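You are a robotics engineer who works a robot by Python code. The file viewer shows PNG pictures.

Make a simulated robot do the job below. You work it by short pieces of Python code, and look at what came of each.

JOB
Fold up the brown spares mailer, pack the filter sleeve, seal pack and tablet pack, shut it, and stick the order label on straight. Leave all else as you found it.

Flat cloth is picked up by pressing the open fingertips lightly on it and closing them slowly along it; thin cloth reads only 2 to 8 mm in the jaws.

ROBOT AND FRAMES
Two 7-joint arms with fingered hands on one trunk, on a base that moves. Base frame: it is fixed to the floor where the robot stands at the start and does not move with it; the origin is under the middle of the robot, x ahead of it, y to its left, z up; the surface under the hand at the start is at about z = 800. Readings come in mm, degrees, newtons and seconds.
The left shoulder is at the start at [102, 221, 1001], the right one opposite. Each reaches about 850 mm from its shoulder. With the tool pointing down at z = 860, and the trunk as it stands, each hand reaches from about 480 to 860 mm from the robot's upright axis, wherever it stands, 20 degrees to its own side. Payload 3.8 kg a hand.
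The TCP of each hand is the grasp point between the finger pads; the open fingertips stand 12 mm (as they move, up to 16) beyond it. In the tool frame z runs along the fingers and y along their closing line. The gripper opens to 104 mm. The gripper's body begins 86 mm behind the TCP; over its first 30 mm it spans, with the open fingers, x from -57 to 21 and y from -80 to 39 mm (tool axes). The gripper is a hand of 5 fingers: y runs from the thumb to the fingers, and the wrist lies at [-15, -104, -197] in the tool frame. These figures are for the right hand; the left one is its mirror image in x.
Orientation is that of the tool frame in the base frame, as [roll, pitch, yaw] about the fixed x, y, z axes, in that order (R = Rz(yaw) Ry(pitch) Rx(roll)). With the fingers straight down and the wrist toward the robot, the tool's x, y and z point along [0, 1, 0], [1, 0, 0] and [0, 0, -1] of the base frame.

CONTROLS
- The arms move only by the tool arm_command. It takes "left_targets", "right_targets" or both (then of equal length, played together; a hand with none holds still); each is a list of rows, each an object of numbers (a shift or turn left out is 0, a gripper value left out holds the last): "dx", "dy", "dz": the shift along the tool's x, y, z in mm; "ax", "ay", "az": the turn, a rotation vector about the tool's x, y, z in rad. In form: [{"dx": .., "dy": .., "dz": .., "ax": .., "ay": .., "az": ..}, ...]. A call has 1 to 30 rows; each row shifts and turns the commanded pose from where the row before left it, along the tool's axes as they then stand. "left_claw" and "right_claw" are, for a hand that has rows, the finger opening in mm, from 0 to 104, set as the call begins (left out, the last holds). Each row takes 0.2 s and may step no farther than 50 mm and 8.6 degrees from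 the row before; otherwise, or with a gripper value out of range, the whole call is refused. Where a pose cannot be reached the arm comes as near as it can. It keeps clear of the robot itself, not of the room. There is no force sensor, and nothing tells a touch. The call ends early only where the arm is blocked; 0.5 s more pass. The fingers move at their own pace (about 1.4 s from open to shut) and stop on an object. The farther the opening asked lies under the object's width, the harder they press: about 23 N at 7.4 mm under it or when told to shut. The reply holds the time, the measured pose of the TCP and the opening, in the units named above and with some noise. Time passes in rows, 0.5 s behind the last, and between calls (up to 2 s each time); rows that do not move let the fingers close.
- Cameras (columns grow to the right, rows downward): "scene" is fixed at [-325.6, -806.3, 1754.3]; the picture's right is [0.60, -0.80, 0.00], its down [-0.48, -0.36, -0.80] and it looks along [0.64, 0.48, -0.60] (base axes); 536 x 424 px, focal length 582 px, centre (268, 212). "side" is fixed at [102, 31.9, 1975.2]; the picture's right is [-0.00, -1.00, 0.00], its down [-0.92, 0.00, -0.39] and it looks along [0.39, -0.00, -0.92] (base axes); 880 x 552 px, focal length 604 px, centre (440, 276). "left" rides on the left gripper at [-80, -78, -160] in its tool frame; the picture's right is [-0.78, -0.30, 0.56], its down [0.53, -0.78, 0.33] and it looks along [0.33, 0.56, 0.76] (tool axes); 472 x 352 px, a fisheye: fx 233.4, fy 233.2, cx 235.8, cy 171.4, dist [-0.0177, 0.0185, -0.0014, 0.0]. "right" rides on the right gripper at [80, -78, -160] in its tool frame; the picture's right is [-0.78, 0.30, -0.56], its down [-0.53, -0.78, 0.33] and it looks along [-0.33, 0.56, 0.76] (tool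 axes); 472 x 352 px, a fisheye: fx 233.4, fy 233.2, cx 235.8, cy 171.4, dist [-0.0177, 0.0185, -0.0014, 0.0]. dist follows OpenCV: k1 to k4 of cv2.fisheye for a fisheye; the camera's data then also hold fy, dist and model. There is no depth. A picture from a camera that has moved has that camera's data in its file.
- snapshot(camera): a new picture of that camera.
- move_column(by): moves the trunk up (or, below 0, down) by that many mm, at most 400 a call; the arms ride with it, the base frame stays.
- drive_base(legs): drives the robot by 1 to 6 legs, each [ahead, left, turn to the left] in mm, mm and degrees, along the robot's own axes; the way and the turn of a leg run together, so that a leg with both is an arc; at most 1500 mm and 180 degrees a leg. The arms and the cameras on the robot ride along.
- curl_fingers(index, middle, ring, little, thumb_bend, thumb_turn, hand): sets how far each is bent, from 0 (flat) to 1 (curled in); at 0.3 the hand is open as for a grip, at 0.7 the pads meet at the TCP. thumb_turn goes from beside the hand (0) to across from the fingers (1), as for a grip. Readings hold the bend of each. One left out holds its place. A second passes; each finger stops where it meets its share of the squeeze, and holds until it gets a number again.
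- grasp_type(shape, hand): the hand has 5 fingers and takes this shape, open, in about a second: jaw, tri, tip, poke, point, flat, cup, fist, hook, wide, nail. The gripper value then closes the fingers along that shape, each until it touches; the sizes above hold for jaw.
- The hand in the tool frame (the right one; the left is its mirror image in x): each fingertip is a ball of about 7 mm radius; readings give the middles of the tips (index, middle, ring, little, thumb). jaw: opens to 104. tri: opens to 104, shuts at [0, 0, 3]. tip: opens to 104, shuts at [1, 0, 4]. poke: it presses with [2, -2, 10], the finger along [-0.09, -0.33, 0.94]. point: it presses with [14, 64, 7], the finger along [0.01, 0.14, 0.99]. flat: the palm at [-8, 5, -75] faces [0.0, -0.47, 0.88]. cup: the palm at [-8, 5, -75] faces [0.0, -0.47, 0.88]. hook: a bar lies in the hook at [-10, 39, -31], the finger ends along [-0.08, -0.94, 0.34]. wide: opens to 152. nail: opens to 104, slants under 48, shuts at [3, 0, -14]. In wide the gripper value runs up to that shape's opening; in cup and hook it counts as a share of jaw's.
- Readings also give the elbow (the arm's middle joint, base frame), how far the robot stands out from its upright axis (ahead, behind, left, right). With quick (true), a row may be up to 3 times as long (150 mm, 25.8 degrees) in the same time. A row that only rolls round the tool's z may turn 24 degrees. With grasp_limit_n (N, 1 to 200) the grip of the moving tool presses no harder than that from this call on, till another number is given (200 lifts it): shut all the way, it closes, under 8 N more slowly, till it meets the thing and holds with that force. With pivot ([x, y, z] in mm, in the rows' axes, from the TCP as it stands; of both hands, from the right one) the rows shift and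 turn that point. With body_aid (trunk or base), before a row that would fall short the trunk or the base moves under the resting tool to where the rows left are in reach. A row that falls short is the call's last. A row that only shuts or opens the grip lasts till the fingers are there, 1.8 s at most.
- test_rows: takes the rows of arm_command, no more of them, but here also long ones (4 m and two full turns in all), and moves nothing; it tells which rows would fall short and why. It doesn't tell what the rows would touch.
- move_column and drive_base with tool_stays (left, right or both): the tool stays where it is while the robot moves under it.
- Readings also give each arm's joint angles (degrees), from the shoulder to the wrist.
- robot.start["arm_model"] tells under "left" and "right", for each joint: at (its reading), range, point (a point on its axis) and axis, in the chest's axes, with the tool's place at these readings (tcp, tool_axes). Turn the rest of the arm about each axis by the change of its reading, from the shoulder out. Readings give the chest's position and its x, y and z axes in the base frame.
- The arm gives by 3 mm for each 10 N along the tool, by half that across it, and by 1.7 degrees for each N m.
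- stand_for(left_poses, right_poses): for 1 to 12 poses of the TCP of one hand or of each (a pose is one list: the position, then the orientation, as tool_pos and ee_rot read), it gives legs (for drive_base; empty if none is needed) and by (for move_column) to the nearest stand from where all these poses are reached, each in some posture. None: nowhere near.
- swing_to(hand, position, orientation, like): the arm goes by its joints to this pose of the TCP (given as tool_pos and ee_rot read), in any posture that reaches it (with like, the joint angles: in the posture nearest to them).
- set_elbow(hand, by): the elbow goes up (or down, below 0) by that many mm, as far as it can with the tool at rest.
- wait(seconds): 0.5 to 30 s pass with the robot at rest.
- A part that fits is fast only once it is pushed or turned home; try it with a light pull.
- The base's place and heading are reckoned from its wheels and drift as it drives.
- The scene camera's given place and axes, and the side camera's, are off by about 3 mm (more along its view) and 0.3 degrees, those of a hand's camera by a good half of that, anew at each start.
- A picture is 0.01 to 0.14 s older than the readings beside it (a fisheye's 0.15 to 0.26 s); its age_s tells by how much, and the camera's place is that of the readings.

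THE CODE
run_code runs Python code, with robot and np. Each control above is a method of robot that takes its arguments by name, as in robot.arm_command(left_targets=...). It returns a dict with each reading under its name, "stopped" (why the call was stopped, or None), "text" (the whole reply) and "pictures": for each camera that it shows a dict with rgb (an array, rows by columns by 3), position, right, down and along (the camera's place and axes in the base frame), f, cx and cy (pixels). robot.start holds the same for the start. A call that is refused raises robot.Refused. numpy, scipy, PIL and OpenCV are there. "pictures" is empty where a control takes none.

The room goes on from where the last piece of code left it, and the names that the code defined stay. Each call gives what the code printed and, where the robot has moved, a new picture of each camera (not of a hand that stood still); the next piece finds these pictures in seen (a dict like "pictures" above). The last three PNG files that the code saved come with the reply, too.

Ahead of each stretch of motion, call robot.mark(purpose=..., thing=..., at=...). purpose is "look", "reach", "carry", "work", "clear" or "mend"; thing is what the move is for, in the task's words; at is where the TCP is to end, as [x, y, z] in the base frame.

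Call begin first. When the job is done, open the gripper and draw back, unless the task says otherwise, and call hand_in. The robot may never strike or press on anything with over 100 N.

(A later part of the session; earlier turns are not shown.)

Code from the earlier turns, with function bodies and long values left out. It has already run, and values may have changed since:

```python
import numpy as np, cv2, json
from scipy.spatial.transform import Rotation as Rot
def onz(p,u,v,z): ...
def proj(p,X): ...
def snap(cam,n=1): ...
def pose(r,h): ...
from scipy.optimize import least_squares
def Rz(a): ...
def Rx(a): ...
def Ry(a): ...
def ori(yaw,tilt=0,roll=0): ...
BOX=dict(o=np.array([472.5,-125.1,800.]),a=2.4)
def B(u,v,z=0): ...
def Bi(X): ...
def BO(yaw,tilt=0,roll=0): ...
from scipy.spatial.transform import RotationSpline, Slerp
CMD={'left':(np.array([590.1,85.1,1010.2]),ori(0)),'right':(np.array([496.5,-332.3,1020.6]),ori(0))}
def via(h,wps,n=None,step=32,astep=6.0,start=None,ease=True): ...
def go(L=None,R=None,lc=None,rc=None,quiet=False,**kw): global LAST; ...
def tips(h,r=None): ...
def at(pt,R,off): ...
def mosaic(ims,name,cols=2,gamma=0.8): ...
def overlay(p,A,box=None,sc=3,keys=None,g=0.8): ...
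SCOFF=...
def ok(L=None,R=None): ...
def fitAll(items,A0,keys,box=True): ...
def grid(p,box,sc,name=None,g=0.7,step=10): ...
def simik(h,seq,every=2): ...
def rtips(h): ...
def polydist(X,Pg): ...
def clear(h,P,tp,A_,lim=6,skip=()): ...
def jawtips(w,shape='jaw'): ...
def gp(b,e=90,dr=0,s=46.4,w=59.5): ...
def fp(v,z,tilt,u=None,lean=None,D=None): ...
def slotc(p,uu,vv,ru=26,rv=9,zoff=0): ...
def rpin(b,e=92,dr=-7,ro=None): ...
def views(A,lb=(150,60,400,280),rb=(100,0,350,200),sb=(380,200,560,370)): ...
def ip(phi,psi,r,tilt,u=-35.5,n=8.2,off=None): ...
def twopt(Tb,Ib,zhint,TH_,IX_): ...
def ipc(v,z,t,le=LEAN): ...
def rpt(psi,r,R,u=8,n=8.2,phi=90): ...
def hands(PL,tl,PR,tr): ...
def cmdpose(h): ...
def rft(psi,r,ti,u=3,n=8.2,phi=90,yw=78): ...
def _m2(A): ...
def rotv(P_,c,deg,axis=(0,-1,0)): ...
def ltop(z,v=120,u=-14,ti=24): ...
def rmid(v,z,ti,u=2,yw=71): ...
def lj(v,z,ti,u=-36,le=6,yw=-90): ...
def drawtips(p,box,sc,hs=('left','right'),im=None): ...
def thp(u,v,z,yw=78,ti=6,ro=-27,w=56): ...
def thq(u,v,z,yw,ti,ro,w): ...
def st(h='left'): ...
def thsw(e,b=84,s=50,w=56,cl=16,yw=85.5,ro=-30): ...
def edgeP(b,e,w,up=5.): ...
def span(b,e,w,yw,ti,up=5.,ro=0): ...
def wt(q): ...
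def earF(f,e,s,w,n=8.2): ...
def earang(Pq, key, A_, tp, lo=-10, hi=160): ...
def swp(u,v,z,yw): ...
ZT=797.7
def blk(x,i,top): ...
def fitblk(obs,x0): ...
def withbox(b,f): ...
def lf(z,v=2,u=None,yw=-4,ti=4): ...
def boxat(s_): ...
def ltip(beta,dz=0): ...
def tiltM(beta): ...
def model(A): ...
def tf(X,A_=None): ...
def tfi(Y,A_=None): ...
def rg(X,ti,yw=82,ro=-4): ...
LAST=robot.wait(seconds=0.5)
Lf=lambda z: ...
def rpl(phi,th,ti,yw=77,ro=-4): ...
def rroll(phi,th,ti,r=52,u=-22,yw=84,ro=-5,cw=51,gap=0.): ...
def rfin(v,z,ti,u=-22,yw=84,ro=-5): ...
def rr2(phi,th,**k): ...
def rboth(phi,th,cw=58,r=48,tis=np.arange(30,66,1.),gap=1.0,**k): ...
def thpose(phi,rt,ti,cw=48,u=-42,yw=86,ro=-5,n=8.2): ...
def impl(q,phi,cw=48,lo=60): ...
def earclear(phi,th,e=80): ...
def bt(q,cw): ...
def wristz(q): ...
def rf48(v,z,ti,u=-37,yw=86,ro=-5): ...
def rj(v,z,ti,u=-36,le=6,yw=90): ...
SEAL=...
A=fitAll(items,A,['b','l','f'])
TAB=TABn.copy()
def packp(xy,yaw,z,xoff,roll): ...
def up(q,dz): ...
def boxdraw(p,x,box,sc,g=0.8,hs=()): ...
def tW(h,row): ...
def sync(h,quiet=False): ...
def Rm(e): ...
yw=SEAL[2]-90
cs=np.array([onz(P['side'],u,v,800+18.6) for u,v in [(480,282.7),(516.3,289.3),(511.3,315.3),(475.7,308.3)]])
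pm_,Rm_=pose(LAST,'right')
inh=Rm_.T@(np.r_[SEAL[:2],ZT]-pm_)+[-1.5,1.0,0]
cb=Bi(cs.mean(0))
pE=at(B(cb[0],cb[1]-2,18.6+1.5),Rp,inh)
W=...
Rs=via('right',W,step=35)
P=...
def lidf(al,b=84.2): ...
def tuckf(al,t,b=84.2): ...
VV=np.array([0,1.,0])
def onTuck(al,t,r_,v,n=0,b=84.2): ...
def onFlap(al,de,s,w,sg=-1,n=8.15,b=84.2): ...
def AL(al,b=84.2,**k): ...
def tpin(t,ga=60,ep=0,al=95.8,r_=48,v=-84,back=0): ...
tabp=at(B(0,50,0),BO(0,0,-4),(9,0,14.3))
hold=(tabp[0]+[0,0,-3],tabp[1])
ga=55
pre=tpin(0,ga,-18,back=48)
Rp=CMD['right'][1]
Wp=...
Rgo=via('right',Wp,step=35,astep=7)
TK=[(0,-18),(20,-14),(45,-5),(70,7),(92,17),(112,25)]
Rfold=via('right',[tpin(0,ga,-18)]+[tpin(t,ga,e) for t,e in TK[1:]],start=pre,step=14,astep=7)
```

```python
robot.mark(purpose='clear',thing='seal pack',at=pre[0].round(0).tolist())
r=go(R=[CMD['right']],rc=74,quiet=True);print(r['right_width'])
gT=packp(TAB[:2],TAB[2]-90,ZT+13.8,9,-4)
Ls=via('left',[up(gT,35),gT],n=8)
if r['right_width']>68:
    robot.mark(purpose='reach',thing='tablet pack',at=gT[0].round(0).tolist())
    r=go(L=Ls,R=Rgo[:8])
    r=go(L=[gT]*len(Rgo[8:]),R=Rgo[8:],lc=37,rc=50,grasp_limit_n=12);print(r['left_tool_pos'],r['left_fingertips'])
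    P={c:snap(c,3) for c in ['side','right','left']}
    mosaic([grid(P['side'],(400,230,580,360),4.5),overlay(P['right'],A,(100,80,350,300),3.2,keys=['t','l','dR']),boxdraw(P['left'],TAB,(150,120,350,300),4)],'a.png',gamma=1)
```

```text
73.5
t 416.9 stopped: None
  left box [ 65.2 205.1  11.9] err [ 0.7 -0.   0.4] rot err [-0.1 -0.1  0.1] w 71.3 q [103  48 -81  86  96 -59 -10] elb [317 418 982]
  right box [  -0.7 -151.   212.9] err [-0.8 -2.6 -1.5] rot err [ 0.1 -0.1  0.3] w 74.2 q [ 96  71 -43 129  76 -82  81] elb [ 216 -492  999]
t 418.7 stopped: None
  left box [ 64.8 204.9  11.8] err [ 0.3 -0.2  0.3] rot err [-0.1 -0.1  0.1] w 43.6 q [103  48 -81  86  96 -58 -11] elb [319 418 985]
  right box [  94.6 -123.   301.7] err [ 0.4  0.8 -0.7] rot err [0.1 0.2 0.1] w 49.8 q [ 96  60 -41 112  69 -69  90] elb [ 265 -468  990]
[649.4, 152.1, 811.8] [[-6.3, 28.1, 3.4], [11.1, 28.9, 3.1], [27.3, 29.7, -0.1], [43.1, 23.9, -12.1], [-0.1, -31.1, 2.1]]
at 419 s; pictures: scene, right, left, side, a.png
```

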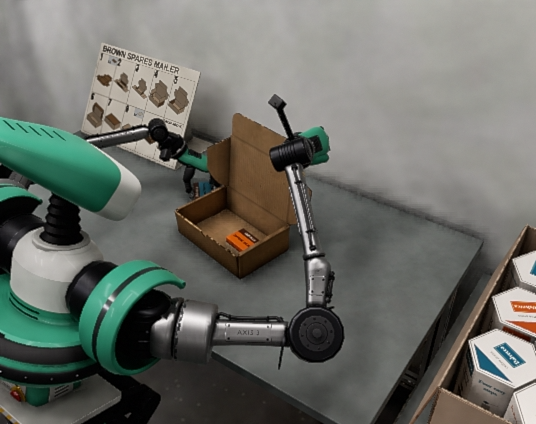

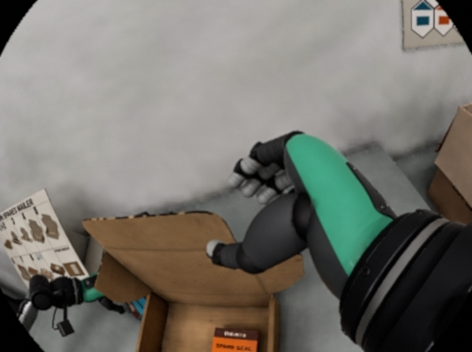

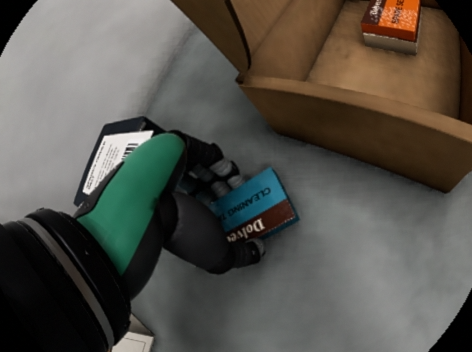

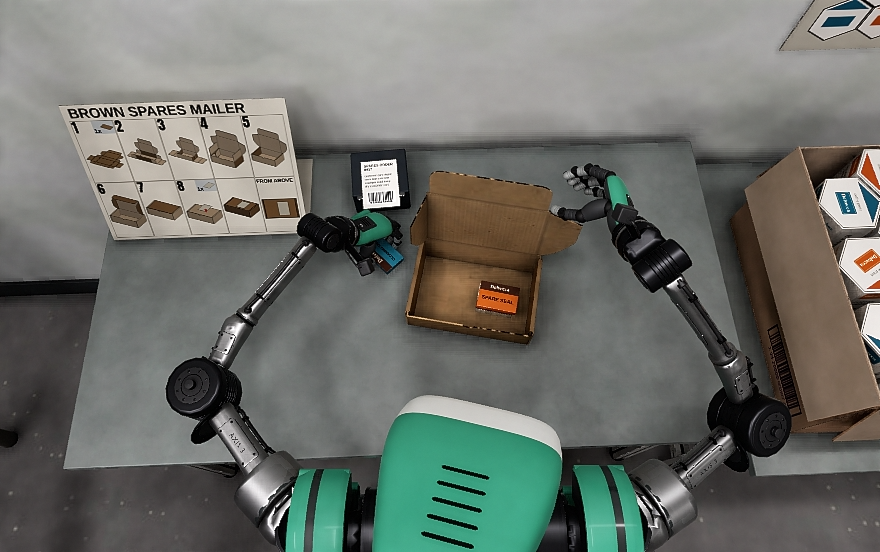

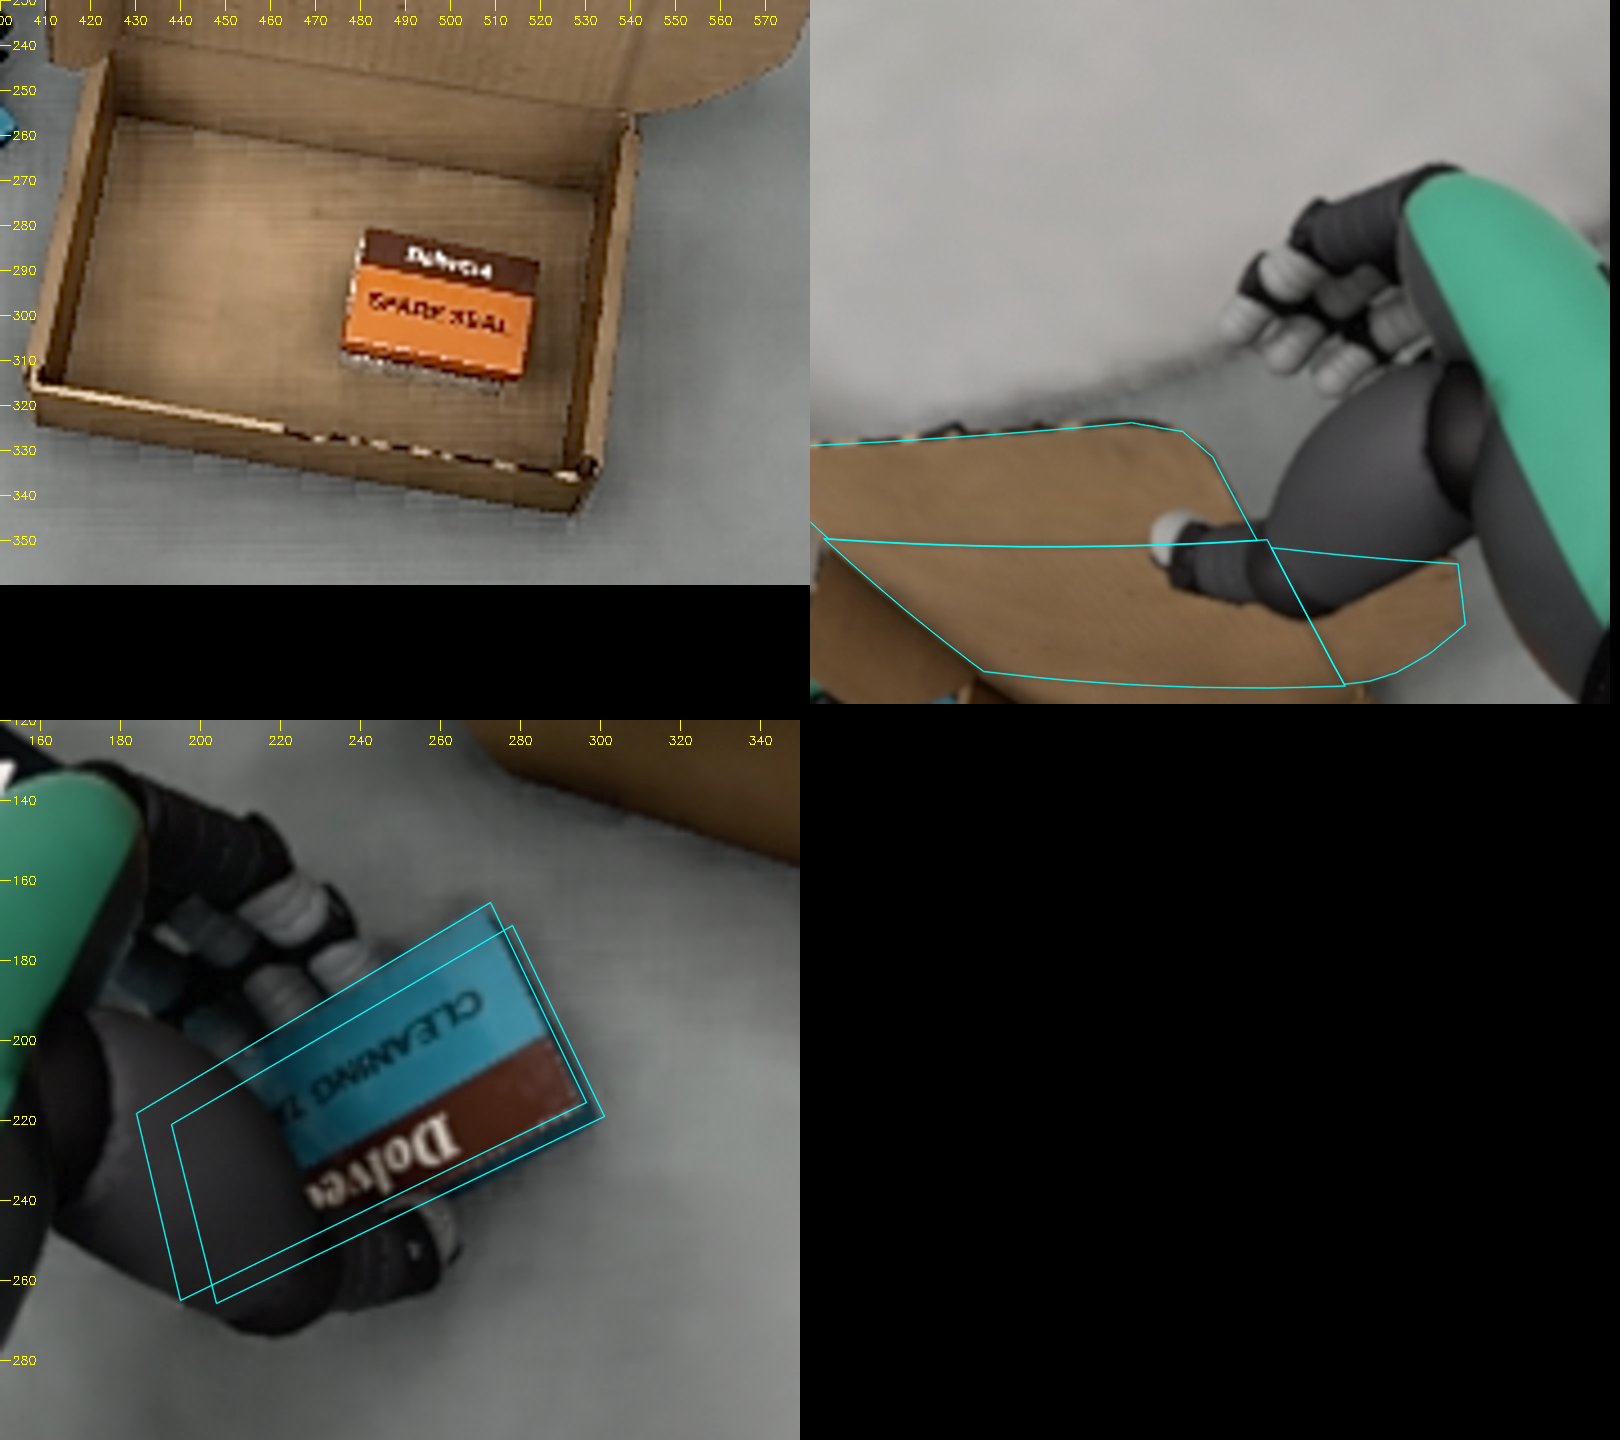

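```python
LP1=snap('left',8)
pm_,Rm_=pose(LAST,'left');inh=Rm_.T@(np.r_[TAB[:2],ZT]-pm_)+[0,-1,0];print(inh)
Rp=Rz(BOX['a']-(TAB[2]-90))@CMD['left'][1]
pT=at(B(-2,49,0.3),Rp,inh)
W=[up(CMD['left'],30),(B(25,200,100),BO(-30,0,-4)),(B(-18,135,114),BO(-12,0,-4)),(B(-12,65,112),Rp),up(pT,72),up(pT,32),pT]
Ls=via('left',W,step=30)
def packclear(q,inh,L_,W_,H_):
    g=np.array([[a,b,c] for a in np.linspace(-L_/2,L_/2,9) for b in np.linspace(-W_/2,W_/2,5) for c in (0,-H_)])+inh
    Xb=(q[0]+g@q[1].T-BOX['o'])@Rz(BOX['a']);return min((round(float(polydist(Xb+[0,0,1.15],Pg).min())),k) for k,Pg in model(A).items() if k not in('base',) and not k.startswith('slot'))
for q in Ls: print(Bi(q[0]+q[1]@inh).round(0),clear('left',q,jawtips(46),A,16)[:1],packclear(q,inh,101,49,14))
if ok(L=Ls):
    robot.mark(purpose='carry',thing='tablet pack',at=pT[0].round(0).tolist())
    r=go(L=Ls[:3],quiet=True);print(r['left_width'])
    if r['left_width']>41.5: r=go(L=Ls[3:])
    P={c:snap(c,3) for c in ['side','right','left']}
    mosaic([grid(P['side'],(400,230,580,360),4.5),grid(P['left'],(130,60,400,300),3.2)],'a.png',gamma=1)
```

```text
[ 9.9 -1.4 13.4]
[ 68. 213.  14.] [] (35, 'sL')
[ 68. 213.  31.] [] (35, 'sL')
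[ 60. 212.  52.] [] (34, 'sL')
[ 44. 211.  74.] [] (32, 'sL')
[ 25. 208.  87.] [] (34, 'sL')
[  5. 192.  94.] [] (28, 'sL')
[-12. 163.  99.] [(0.3, 'dL', 'ix2')] (29, 'efL')
[-18. 134. 100.] [(-5.4, 'dL', 'mi1')] (28, 'efL')
[-16. 100.  99.] [(-1.6, 'dL', 'li2')] (25, 'efL')
[-13.  71.  97.] [(14.8, 'dL', 'li1')] (21, 'efL')
[-3. 50. 78.] [] (16, 'iL')
[-2. 49. 56.] [] (16, 'iL')
[-2. 49. 34.] [] (16, 'iL')
[-2. 49. 17.] [] (16, 'iL')
[-2. 49.  0.] [(2.6, 'base', 'miT')] (16, 'iL')
43.0
STOPPED t: 422.9
left_tool_pos: [563.7, 0.4, 870.4]
left_ee_rot: [176.0, 1.5, 79.7]
left_width: 42.0
left_shape: jaw
left_bend: [0.55, 0.55, 0.56, 0.58, 0.54, 1.0]
left_fingertips: [[-4.6, 26.9, 4.3], [11.1, 26.8, 3.1], [26.8, 25.9, -0.1], [42.2, 24.7, -12.1], [-1.6, -31.1, 3.4]]
left_joint angles: [117.0, 33.2, -88.7, 111.8, 60.2, -77.2, 72.5]
left_elbow: [357.5, 358.8, 1036.7]
right_tool_pos: [619.3, -176.9, 1100.4]
right_ee_rot: [172.3, -54.7, 71.0]
right_width: 49.8
right_shape: wide
right_bend: [0.51, 0.51, 0.51, 0.5, 0.51, 1.0]
right_fingertips: [[6.2, 31.7, 3.7], [-10.7, 32.2, 4.2], [-27.8, 31.7, 0.7], [-42.9, 34.8, -11.8], [-0.3, -32.7, 3.4]]
right_joint angles: [96.5, 60.1, -40.7, 111.4, 68.8, -68.8, 89.5]
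right_elbow: [268.5, -465.5, 990.0]
left joints allow a turn about the tool's z of: [200.0, -130.0]
trunk travel left (down, up): [-101.0, 355.0]
robot x, y, heading: [-2.4, 1.8, -0.0]
stands out: [667.0, 316.0, 413.0, 544.0]
chest position: [64.2, 1.0, 1015.5]
chest axes: [[0.9459, 0.0, -0.3245], [0.0001, 1.0, 0.0002], [0.3245, -0.0002, 0.9459]]
stopped in row 12 (left hand): the arm was blocked; the commanded pose is now the measured one
t 422.9 stopped: stopped in row 12 (left hand): the arm was blocked; the commanded pose is now the measured one
  left box [ 8.2 40.1 70.4] err [ 8.6 -1.6 56. ] rot err [ 1.7 -4.4  0.4] w 42.0 q [117  33 -89 112  60 -77  72] elb [ 358  359 1037]
at 423 s; pictures: scene, left, side, a.png
```

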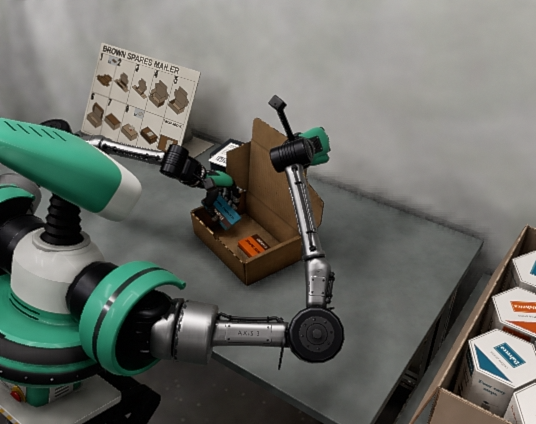

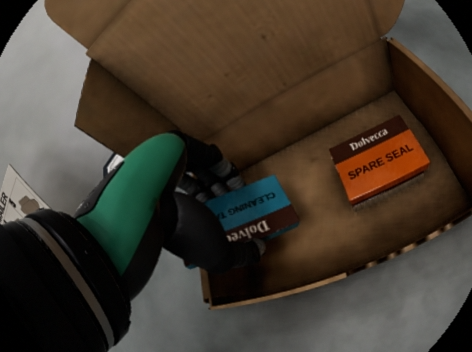

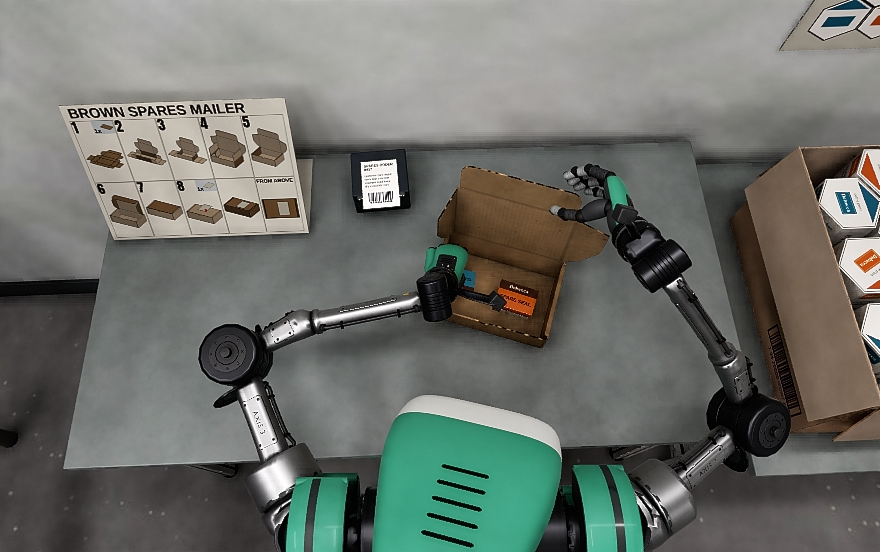

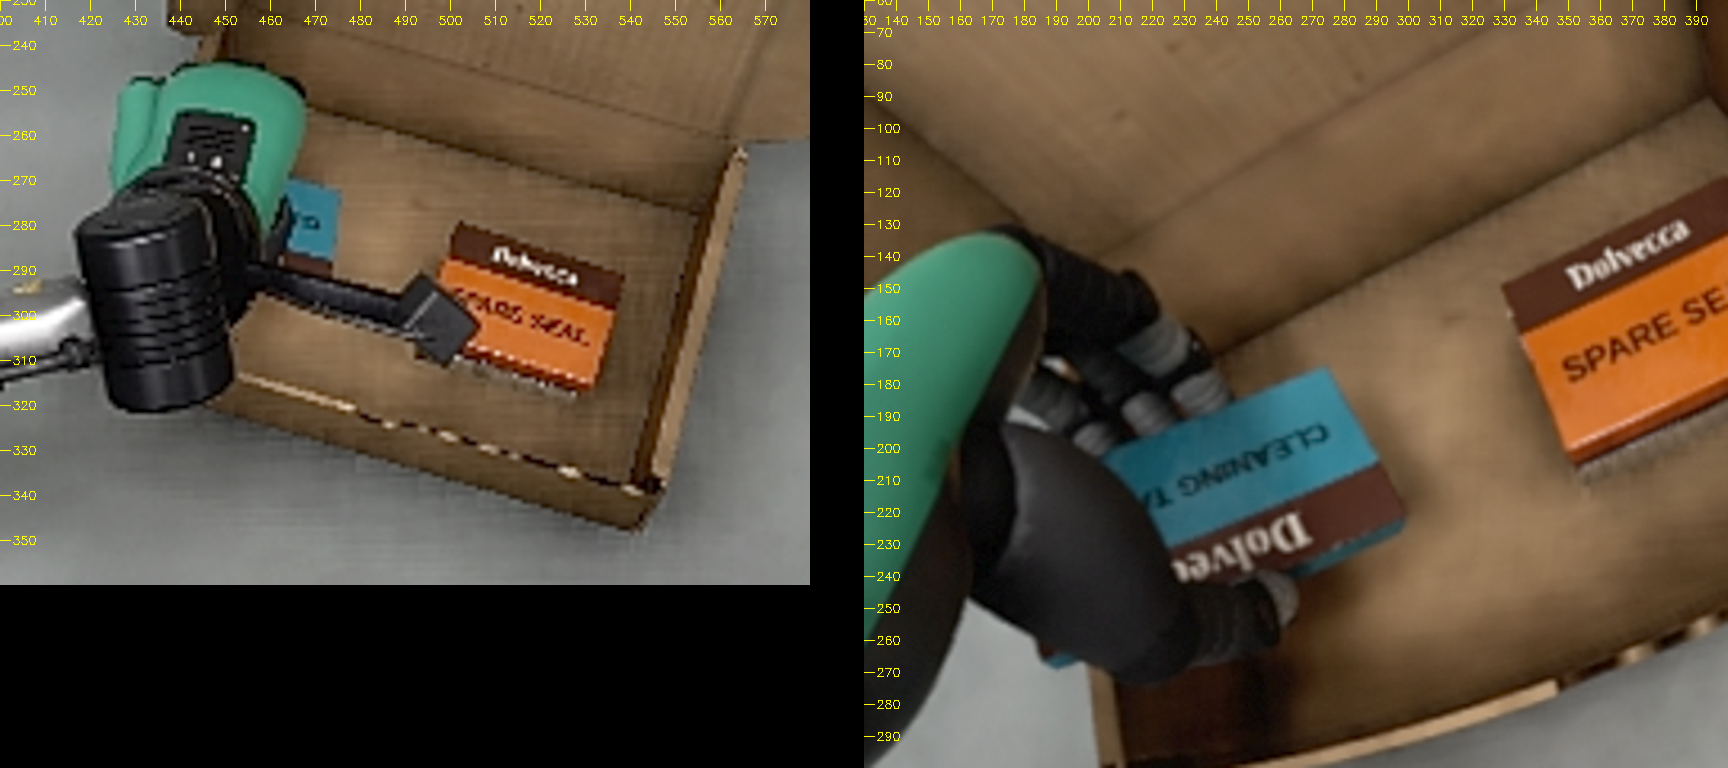

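```python
sync('left')
P={c:snap(c,5) for c in ['side','scene','right','left']}
mosaic([grid(P['side'],(410,155,630,360),4.4,step=20),grid(P['scene'],(175,105,345,300),4.6,step=20),grid(P['right'],(20,190,320,352),3.2,step=20,g=0.55),grid(P['left'],(40,0,472,330),2.3,step=20,g=0.6)],'a.png',gamma=1)
```

```text
left sync [ 7.8 -1.4 53.5] [ 1.2 -3.9  0.2] meas-c [ 0.8 -0.2  2.5]
at 423 s; pictures: scene, side, a.png
```

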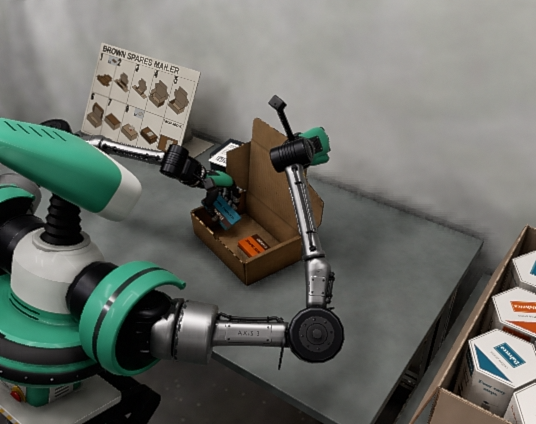

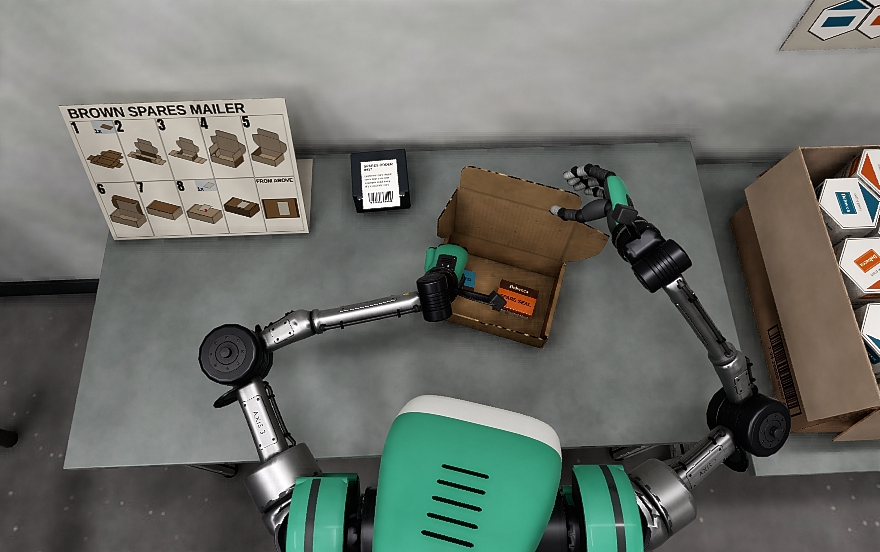

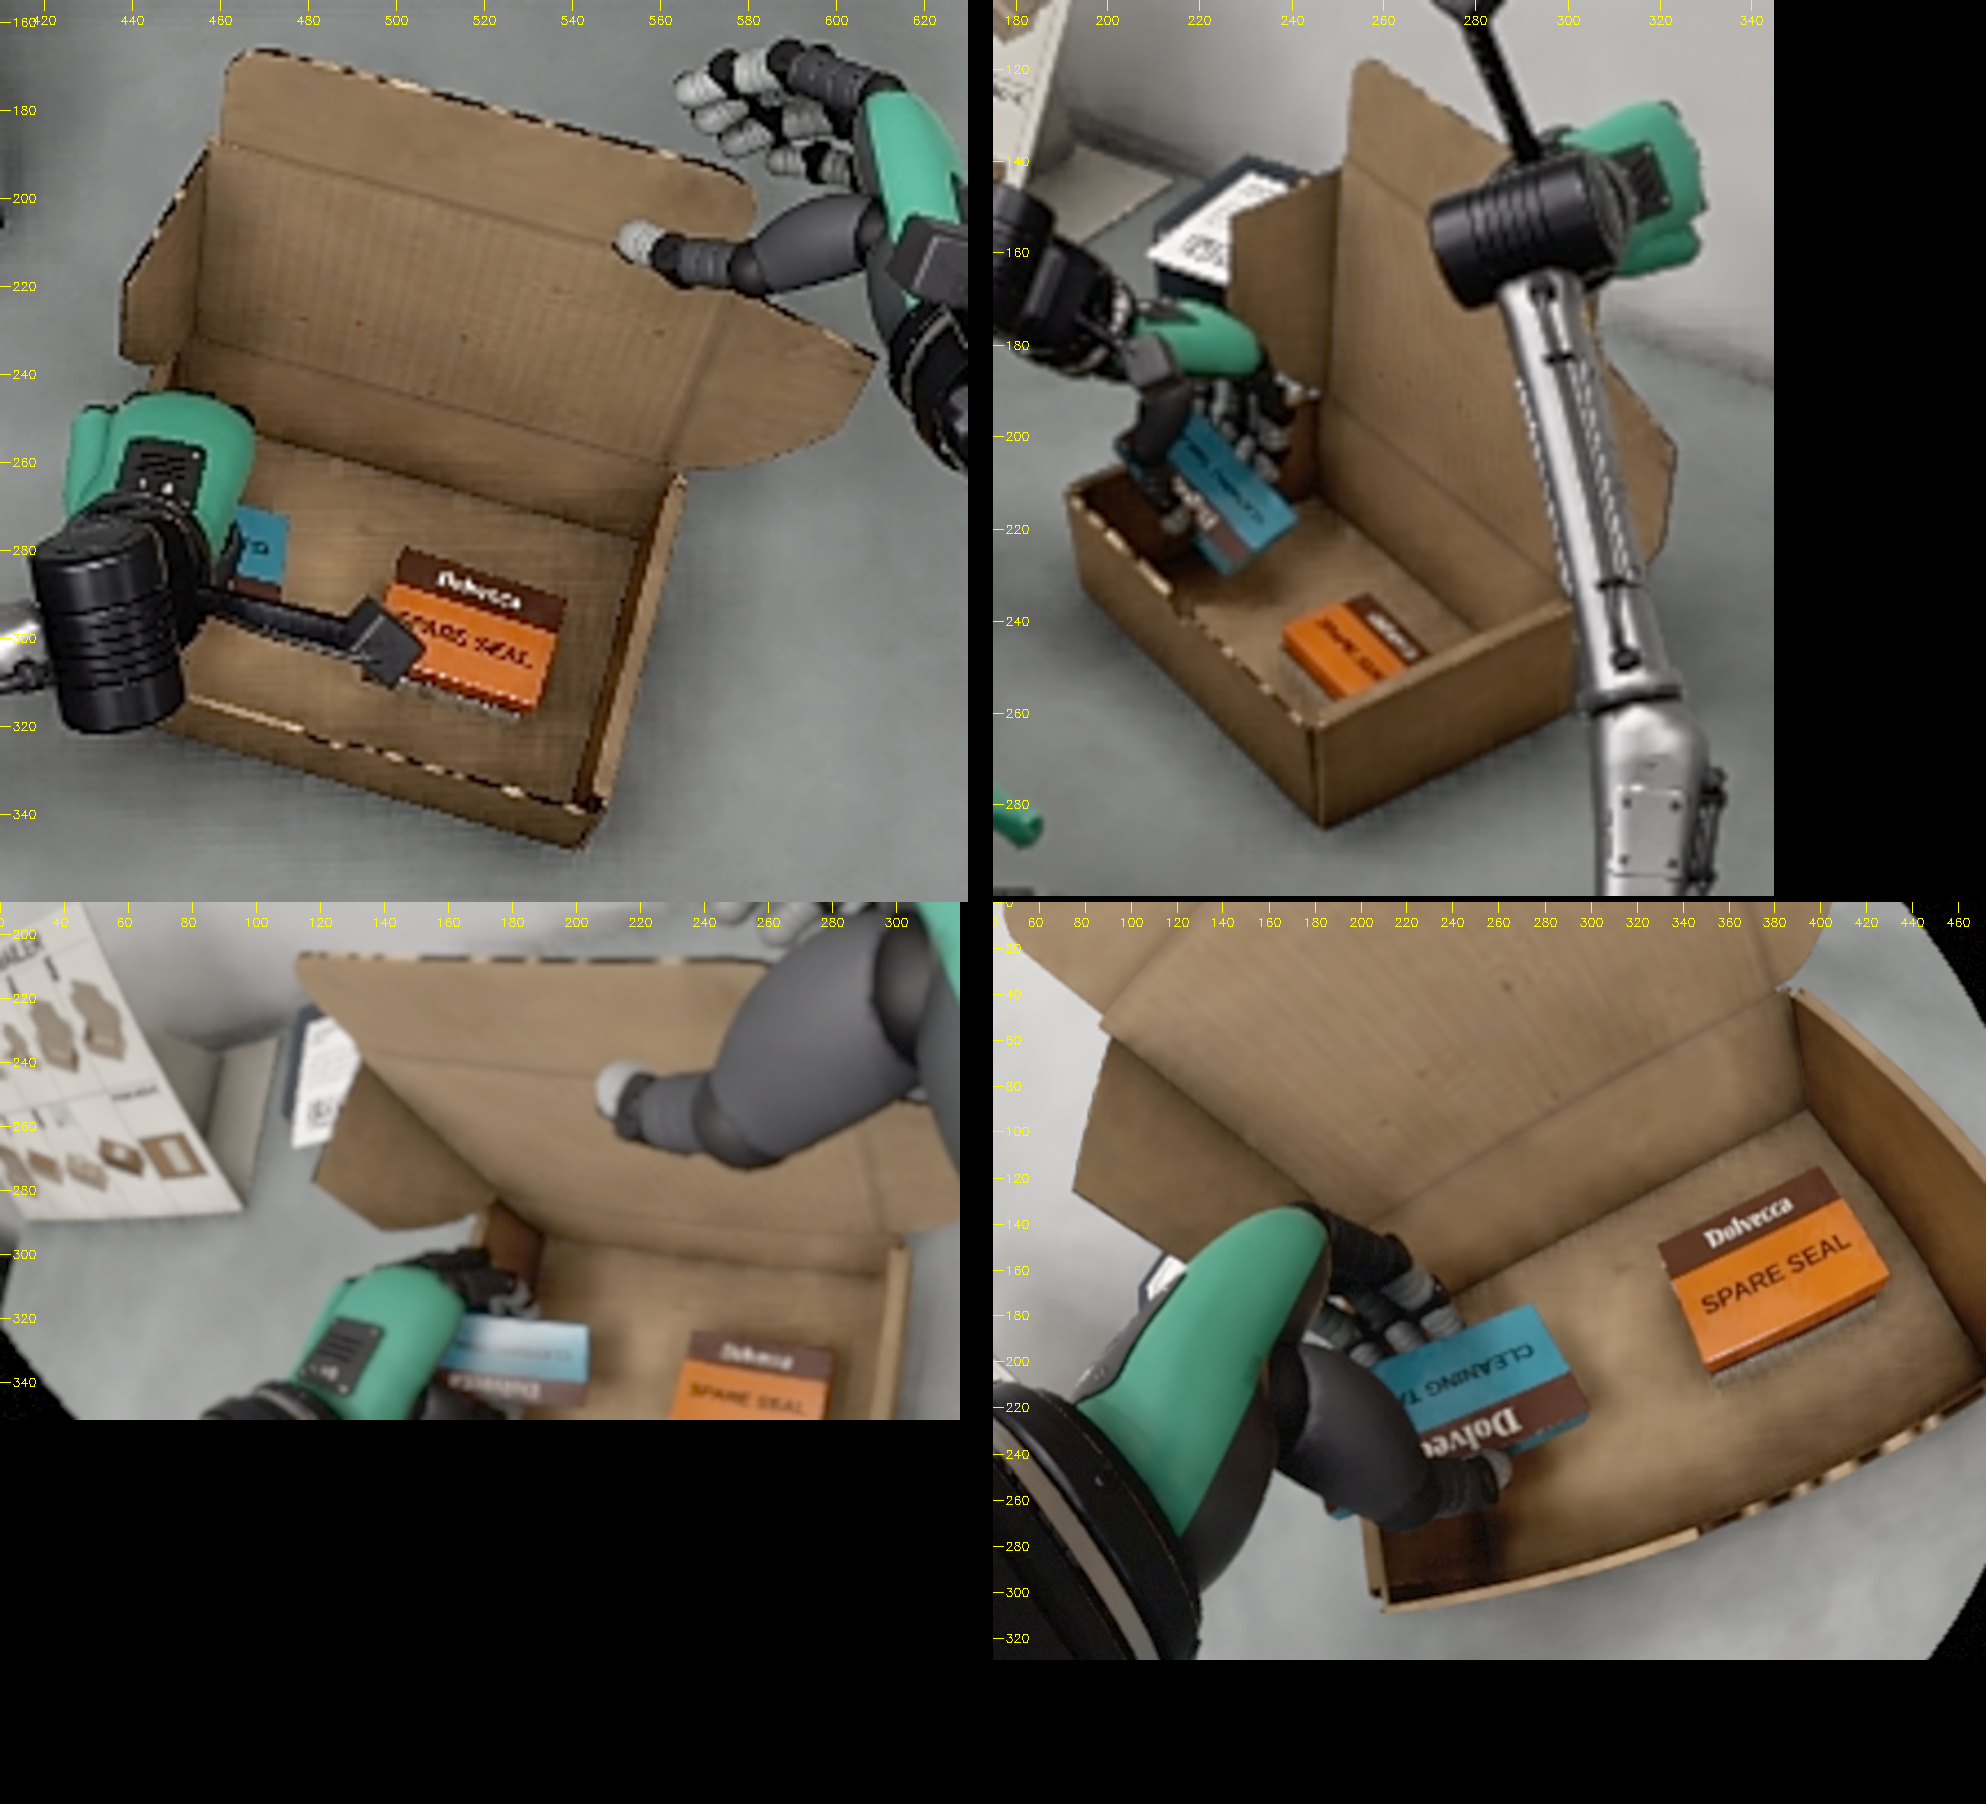

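```python
Sd,Sc,Lc,Rc=P['side'],P['scene'],P['left'],P['right']
items=[((Sd,457.5,187),'l',2),((Sd,561.5,261),'l',0),((Sd,542,348),'sR',0),((Sd,544,340),'f',1),((Sd,609,236.3),'dR',5),((Sd,437.5,219.5),'dL',5),((Sd,437.5,235.3),'dL',4),((Sc,247,285.5),'sR',0),((Sc,191,212),'f',2),((Sc,194.5,233),'f',3),((Lc,211,308),'f',2),((Lc,87,53.5),'l',2),((Lc,75,126),'dL',5),((Lc,381,38),'l',0)]
A=fitAll(items,A,['b','l','f','dL'])
# tablet: 6-dof fit on the visible corners
def tabc(y,i,top):
    s=[(1,1),(1,-1),(-1,-1),(-1,1)][i];return y[:3]+Rot.from_rotvec(y[3:]).as_matrix()@np.array([s[0]*50.3,s[1]*24.5,13.5*top])
# long axis points left (+y); i=0 left-near, 1 left-far, 2 right-far, 3 right-near
obs=[(Sd,475.7,272),(Sc,241.5,217.5),(Lc,275,174.5),(Rc,204,322)]
obs=[(p,u,v,2,1) for p,u,v in obs]+[(Lc,299,217.5,3,1),(Lc,298,223.5,3,0),(Sc,226,228.5,3,1),(Rc,203.5,344.5,3,1),(Sc,201.5,202.5,0,1),(Lc,190,268,0,0)]
s=least_squares(lambda y:np.concatenate([proj(p,tabc(y,i,t))[0]-(SCOFF if 580<p['f']<590 else 0)-[u,v] for p,u,v,i,t in obs]),np.r_[565,10,860,Rot.from_matrix(Rz(80)@Ry(-20)).as_rotvec()],loss='soft_l1');print(s.fun.round(1))
TP=(s.x[:3],Rot.from_rotvec(s.x[3:]).as_matrix());print([Bi(tabc(s.x,i,0)).round(0) for i in range(4)],Rot.from_matrix(TP[1]).as_euler('xyz',degrees=True))
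pl_=pose(LAST,'left');print(tips('left'),clear('left',pl_,rtips('left'),A,12),clear('right',pose(LAST,'right'),rtips('right'),A,25))
print(pl_[1].T@(TP[0]-pl_[0]))
overlay(Sd,A,(410,155,630,360),5).save('a.png')
```

```text
{'o': array([552.4, -79.7, 800. ]), 'a': np.float64(-17.37966317362955)} {'dL': 73.6, 'b': 84.8, 'l': 0.5, 'f': 85.6, 'efL': 90, 'efR': 90, 'ebL': 90, 'iL': 180, 'sL': 90, 'ebR': 90, 'tb': 0, 'tp': 0, 'sR': 90, 'iR': 180} res [ 0.8 -1.  -0.2 -1.1 -0.3  0.1  1.8 -0.7  1.   0.2  0.9 -0.1  0.2  0.1  0.1  0.6  0.3 -0.5  0.8  0.2 -1.   0.8 -0.4 -1.  -0.2  0.9 -0.1  2.2]
[-0.2 -1.   0.9  1.  -1.  -0.3 -0.2 -0.2  0.5  0.5 -0.1  0.6  2.7 -0.5 -0.3  2.9  1.2 -2.5  0.7 -0. ]
[array([-47., 132.,  78.]), array([  1., 141.,  81.]), array([21., 53., 37.]), array([-27.,  44.,  34.])] [ -4.  -26.2  85.7]
[[ 14.3  78.5  68.1]
 [ 12.2  94.1  68.9]
 [  9.2 109.6  71.6]
 [  5.2 125.   83.1]
 [-43.5  74.3  64.9]] [(-1.8, 'iL', 'riT'), (2.8, 'sL', 'liT'), (4.8, 'sL', 'riT'), (5.8, 'iL', 'liT'), (6.6, 'ebL', 'riT'), (10.1, 'iL', 'ri2'), (11.9, 'dL', 'ri1'), (11.9, 'dL', 'ri2')] [(12.9, 't', 'riT'), (13.2, 't', 'miT'), (14.6, 't', 'liT'), (16.6, 't', 'ixT'), (21.0, 't', 'ri2'), (21.1, 't', 'li2'), (23.6, 't', 'mi2')]
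[13.   1.  12.9]
at 423 s; pictures: a.png
```

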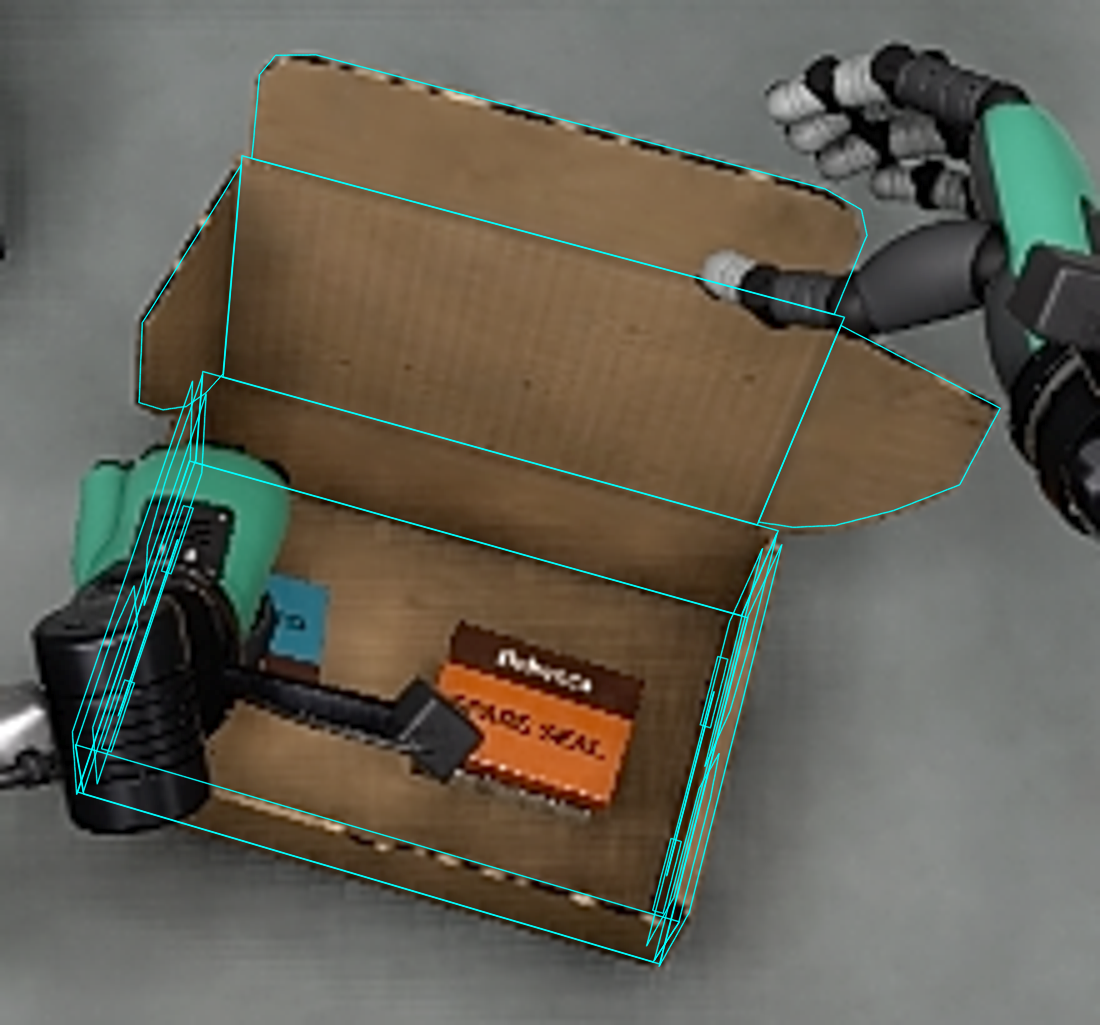

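```python
def gate(h,seq,tp,A_,lim=3,skip=('base','table')):
    c=[(x,i) for i,q in enumerate(seq) for x in clear(h,q,tp,A_,25,skip=skip) if x[1] not in skip];m=min(c) if c else ((99,),0);print(h,'least clearance',m);return m[0][0]>=lim
tl=rtips('left');inR=pl_[1].T@TP[1];inp=pl_[1].T@(TP[0]-pl_[0])
def tabclear(q):
    g=np.array([[a,b,c] for a in np.linspace(-50.3,50.3,21) for b in (-24.5,0,24.5) for c in (0,13.5)])@inR.T+inp
    Xb=(q[0]+g@q[1].T-BOX['o'])@Rz(BOX['a']);return min((round(float(polydist(Xb+[0,0,1.15],Pg).min()),1),k) for k,Pg in model(A).items() if k!='base' and not k.startswith('slot')),Xb[:,2].min().round(0),Xb[:,1].min().round(0)
Rp=BO(0,0,-4);pT=(B(-2,42,14.5),Rp)
p0=Bi(CMD['left'][0]);print(p0)
W=[(B(p0[0]-2,p0[1]-14,p0[2]+9),CMD['left'][1]),(B(-8,48,72),BO(2,0,-4)),up(pT,32),up(pT,16),pT]
Ls=via('left',W,step=13,astep=3)
for q in Ls: print(Bi(q[0]).round(0),clear('left',q,tl,A,14)[:2],tabclear(q))
print(ok(L=Ls))
```

```text
[-14.   79.7  67.9]
[-16.  73.  73.] [(4.7, 'iL', 'riT'), (5.0, 'iL', 'liT')] ((2.3, 'iL'), np.float64(37.0), np.float64(31.0))
[-16.  67.  77.] [(8.8, 'iL', 'liT'), (11.6, 'sL', 'liT')] ((7.7, 'iL'), np.float64(40.0), np.float64(25.0))
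[-14.  59.  76.] [(11.0, 'iL', 'liT')] ((9.5, 'iL'), np.float64(41.0), np.float64(17.0))
[-10.  51.  74.] [] ((9.8, 'iL'), np.float64(39.0), np.float64(9.0))
[-6. 46. 68.] [] ((10.4, 'iL'), np.float64(33.0), np.float64(4.0))
[-3. 42. 53.] [] ((13.8, 'iL'), np.float64(19.0), np.float64(1.0))
[-2. 42. 40.] [] ((14.4, 'iL'), np.float64(6.0), np.float64(1.0))
[-2. 42. 30.] [] ((14.4, 'iL'), np.float64(-5.0), np.float64(1.0))
[-2. 42. 21.] [(10.5, 'base', 'ixT'), (10.6, 'base', 'miT')] ((14.4, 'iL'), np.float64(-13.0), np.float64(1.0))
[-2. 42. 14.] [(3.5, 'base', 'ixT'), (3.6, 'base', 'miT')] ((14.4, 'iL'), np.float64(-20.0), np.float64(1.0))
True
at 423 s; pictures: scene, side
```

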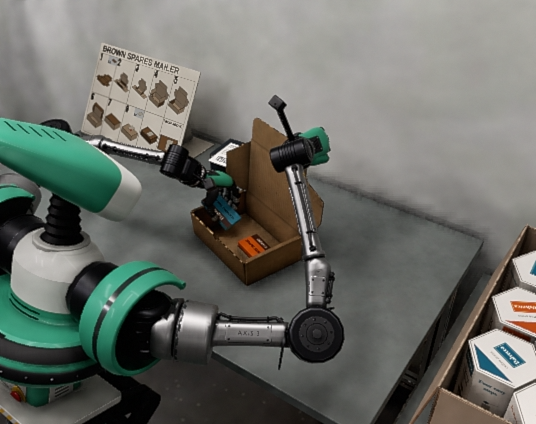

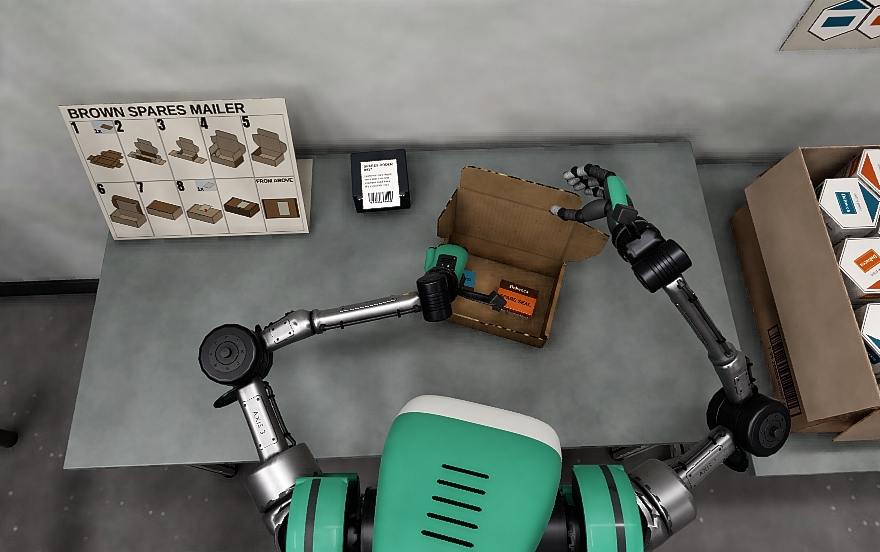

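```python
robot.mark(purpose='mend',thing='tablet pack',at=pT[0].round(0).tolist())
r=go(L=Ls[:7])
P={c:snap(c,3) for c in ['side','right','left','scene']}
mosaic([overlay(P['side'],A,(410,200,630,360),4),grid(P['left'],(130,60,400,320),3),grid(P['scene'],(180,160,320,290),5.5)],'a.png',gamma=1)
```

```text
t 425.0 stopped: None
  left box [-1.8 40.  41.9] err [-0.4 -2.   1.7] rot err [-0.2 -0.   0.1] w 42.0 q [114  28 -90 106  64 -71  67] elb [ 369  330 1027]
at 425 s; pictures: scene, left, side, a.png
```

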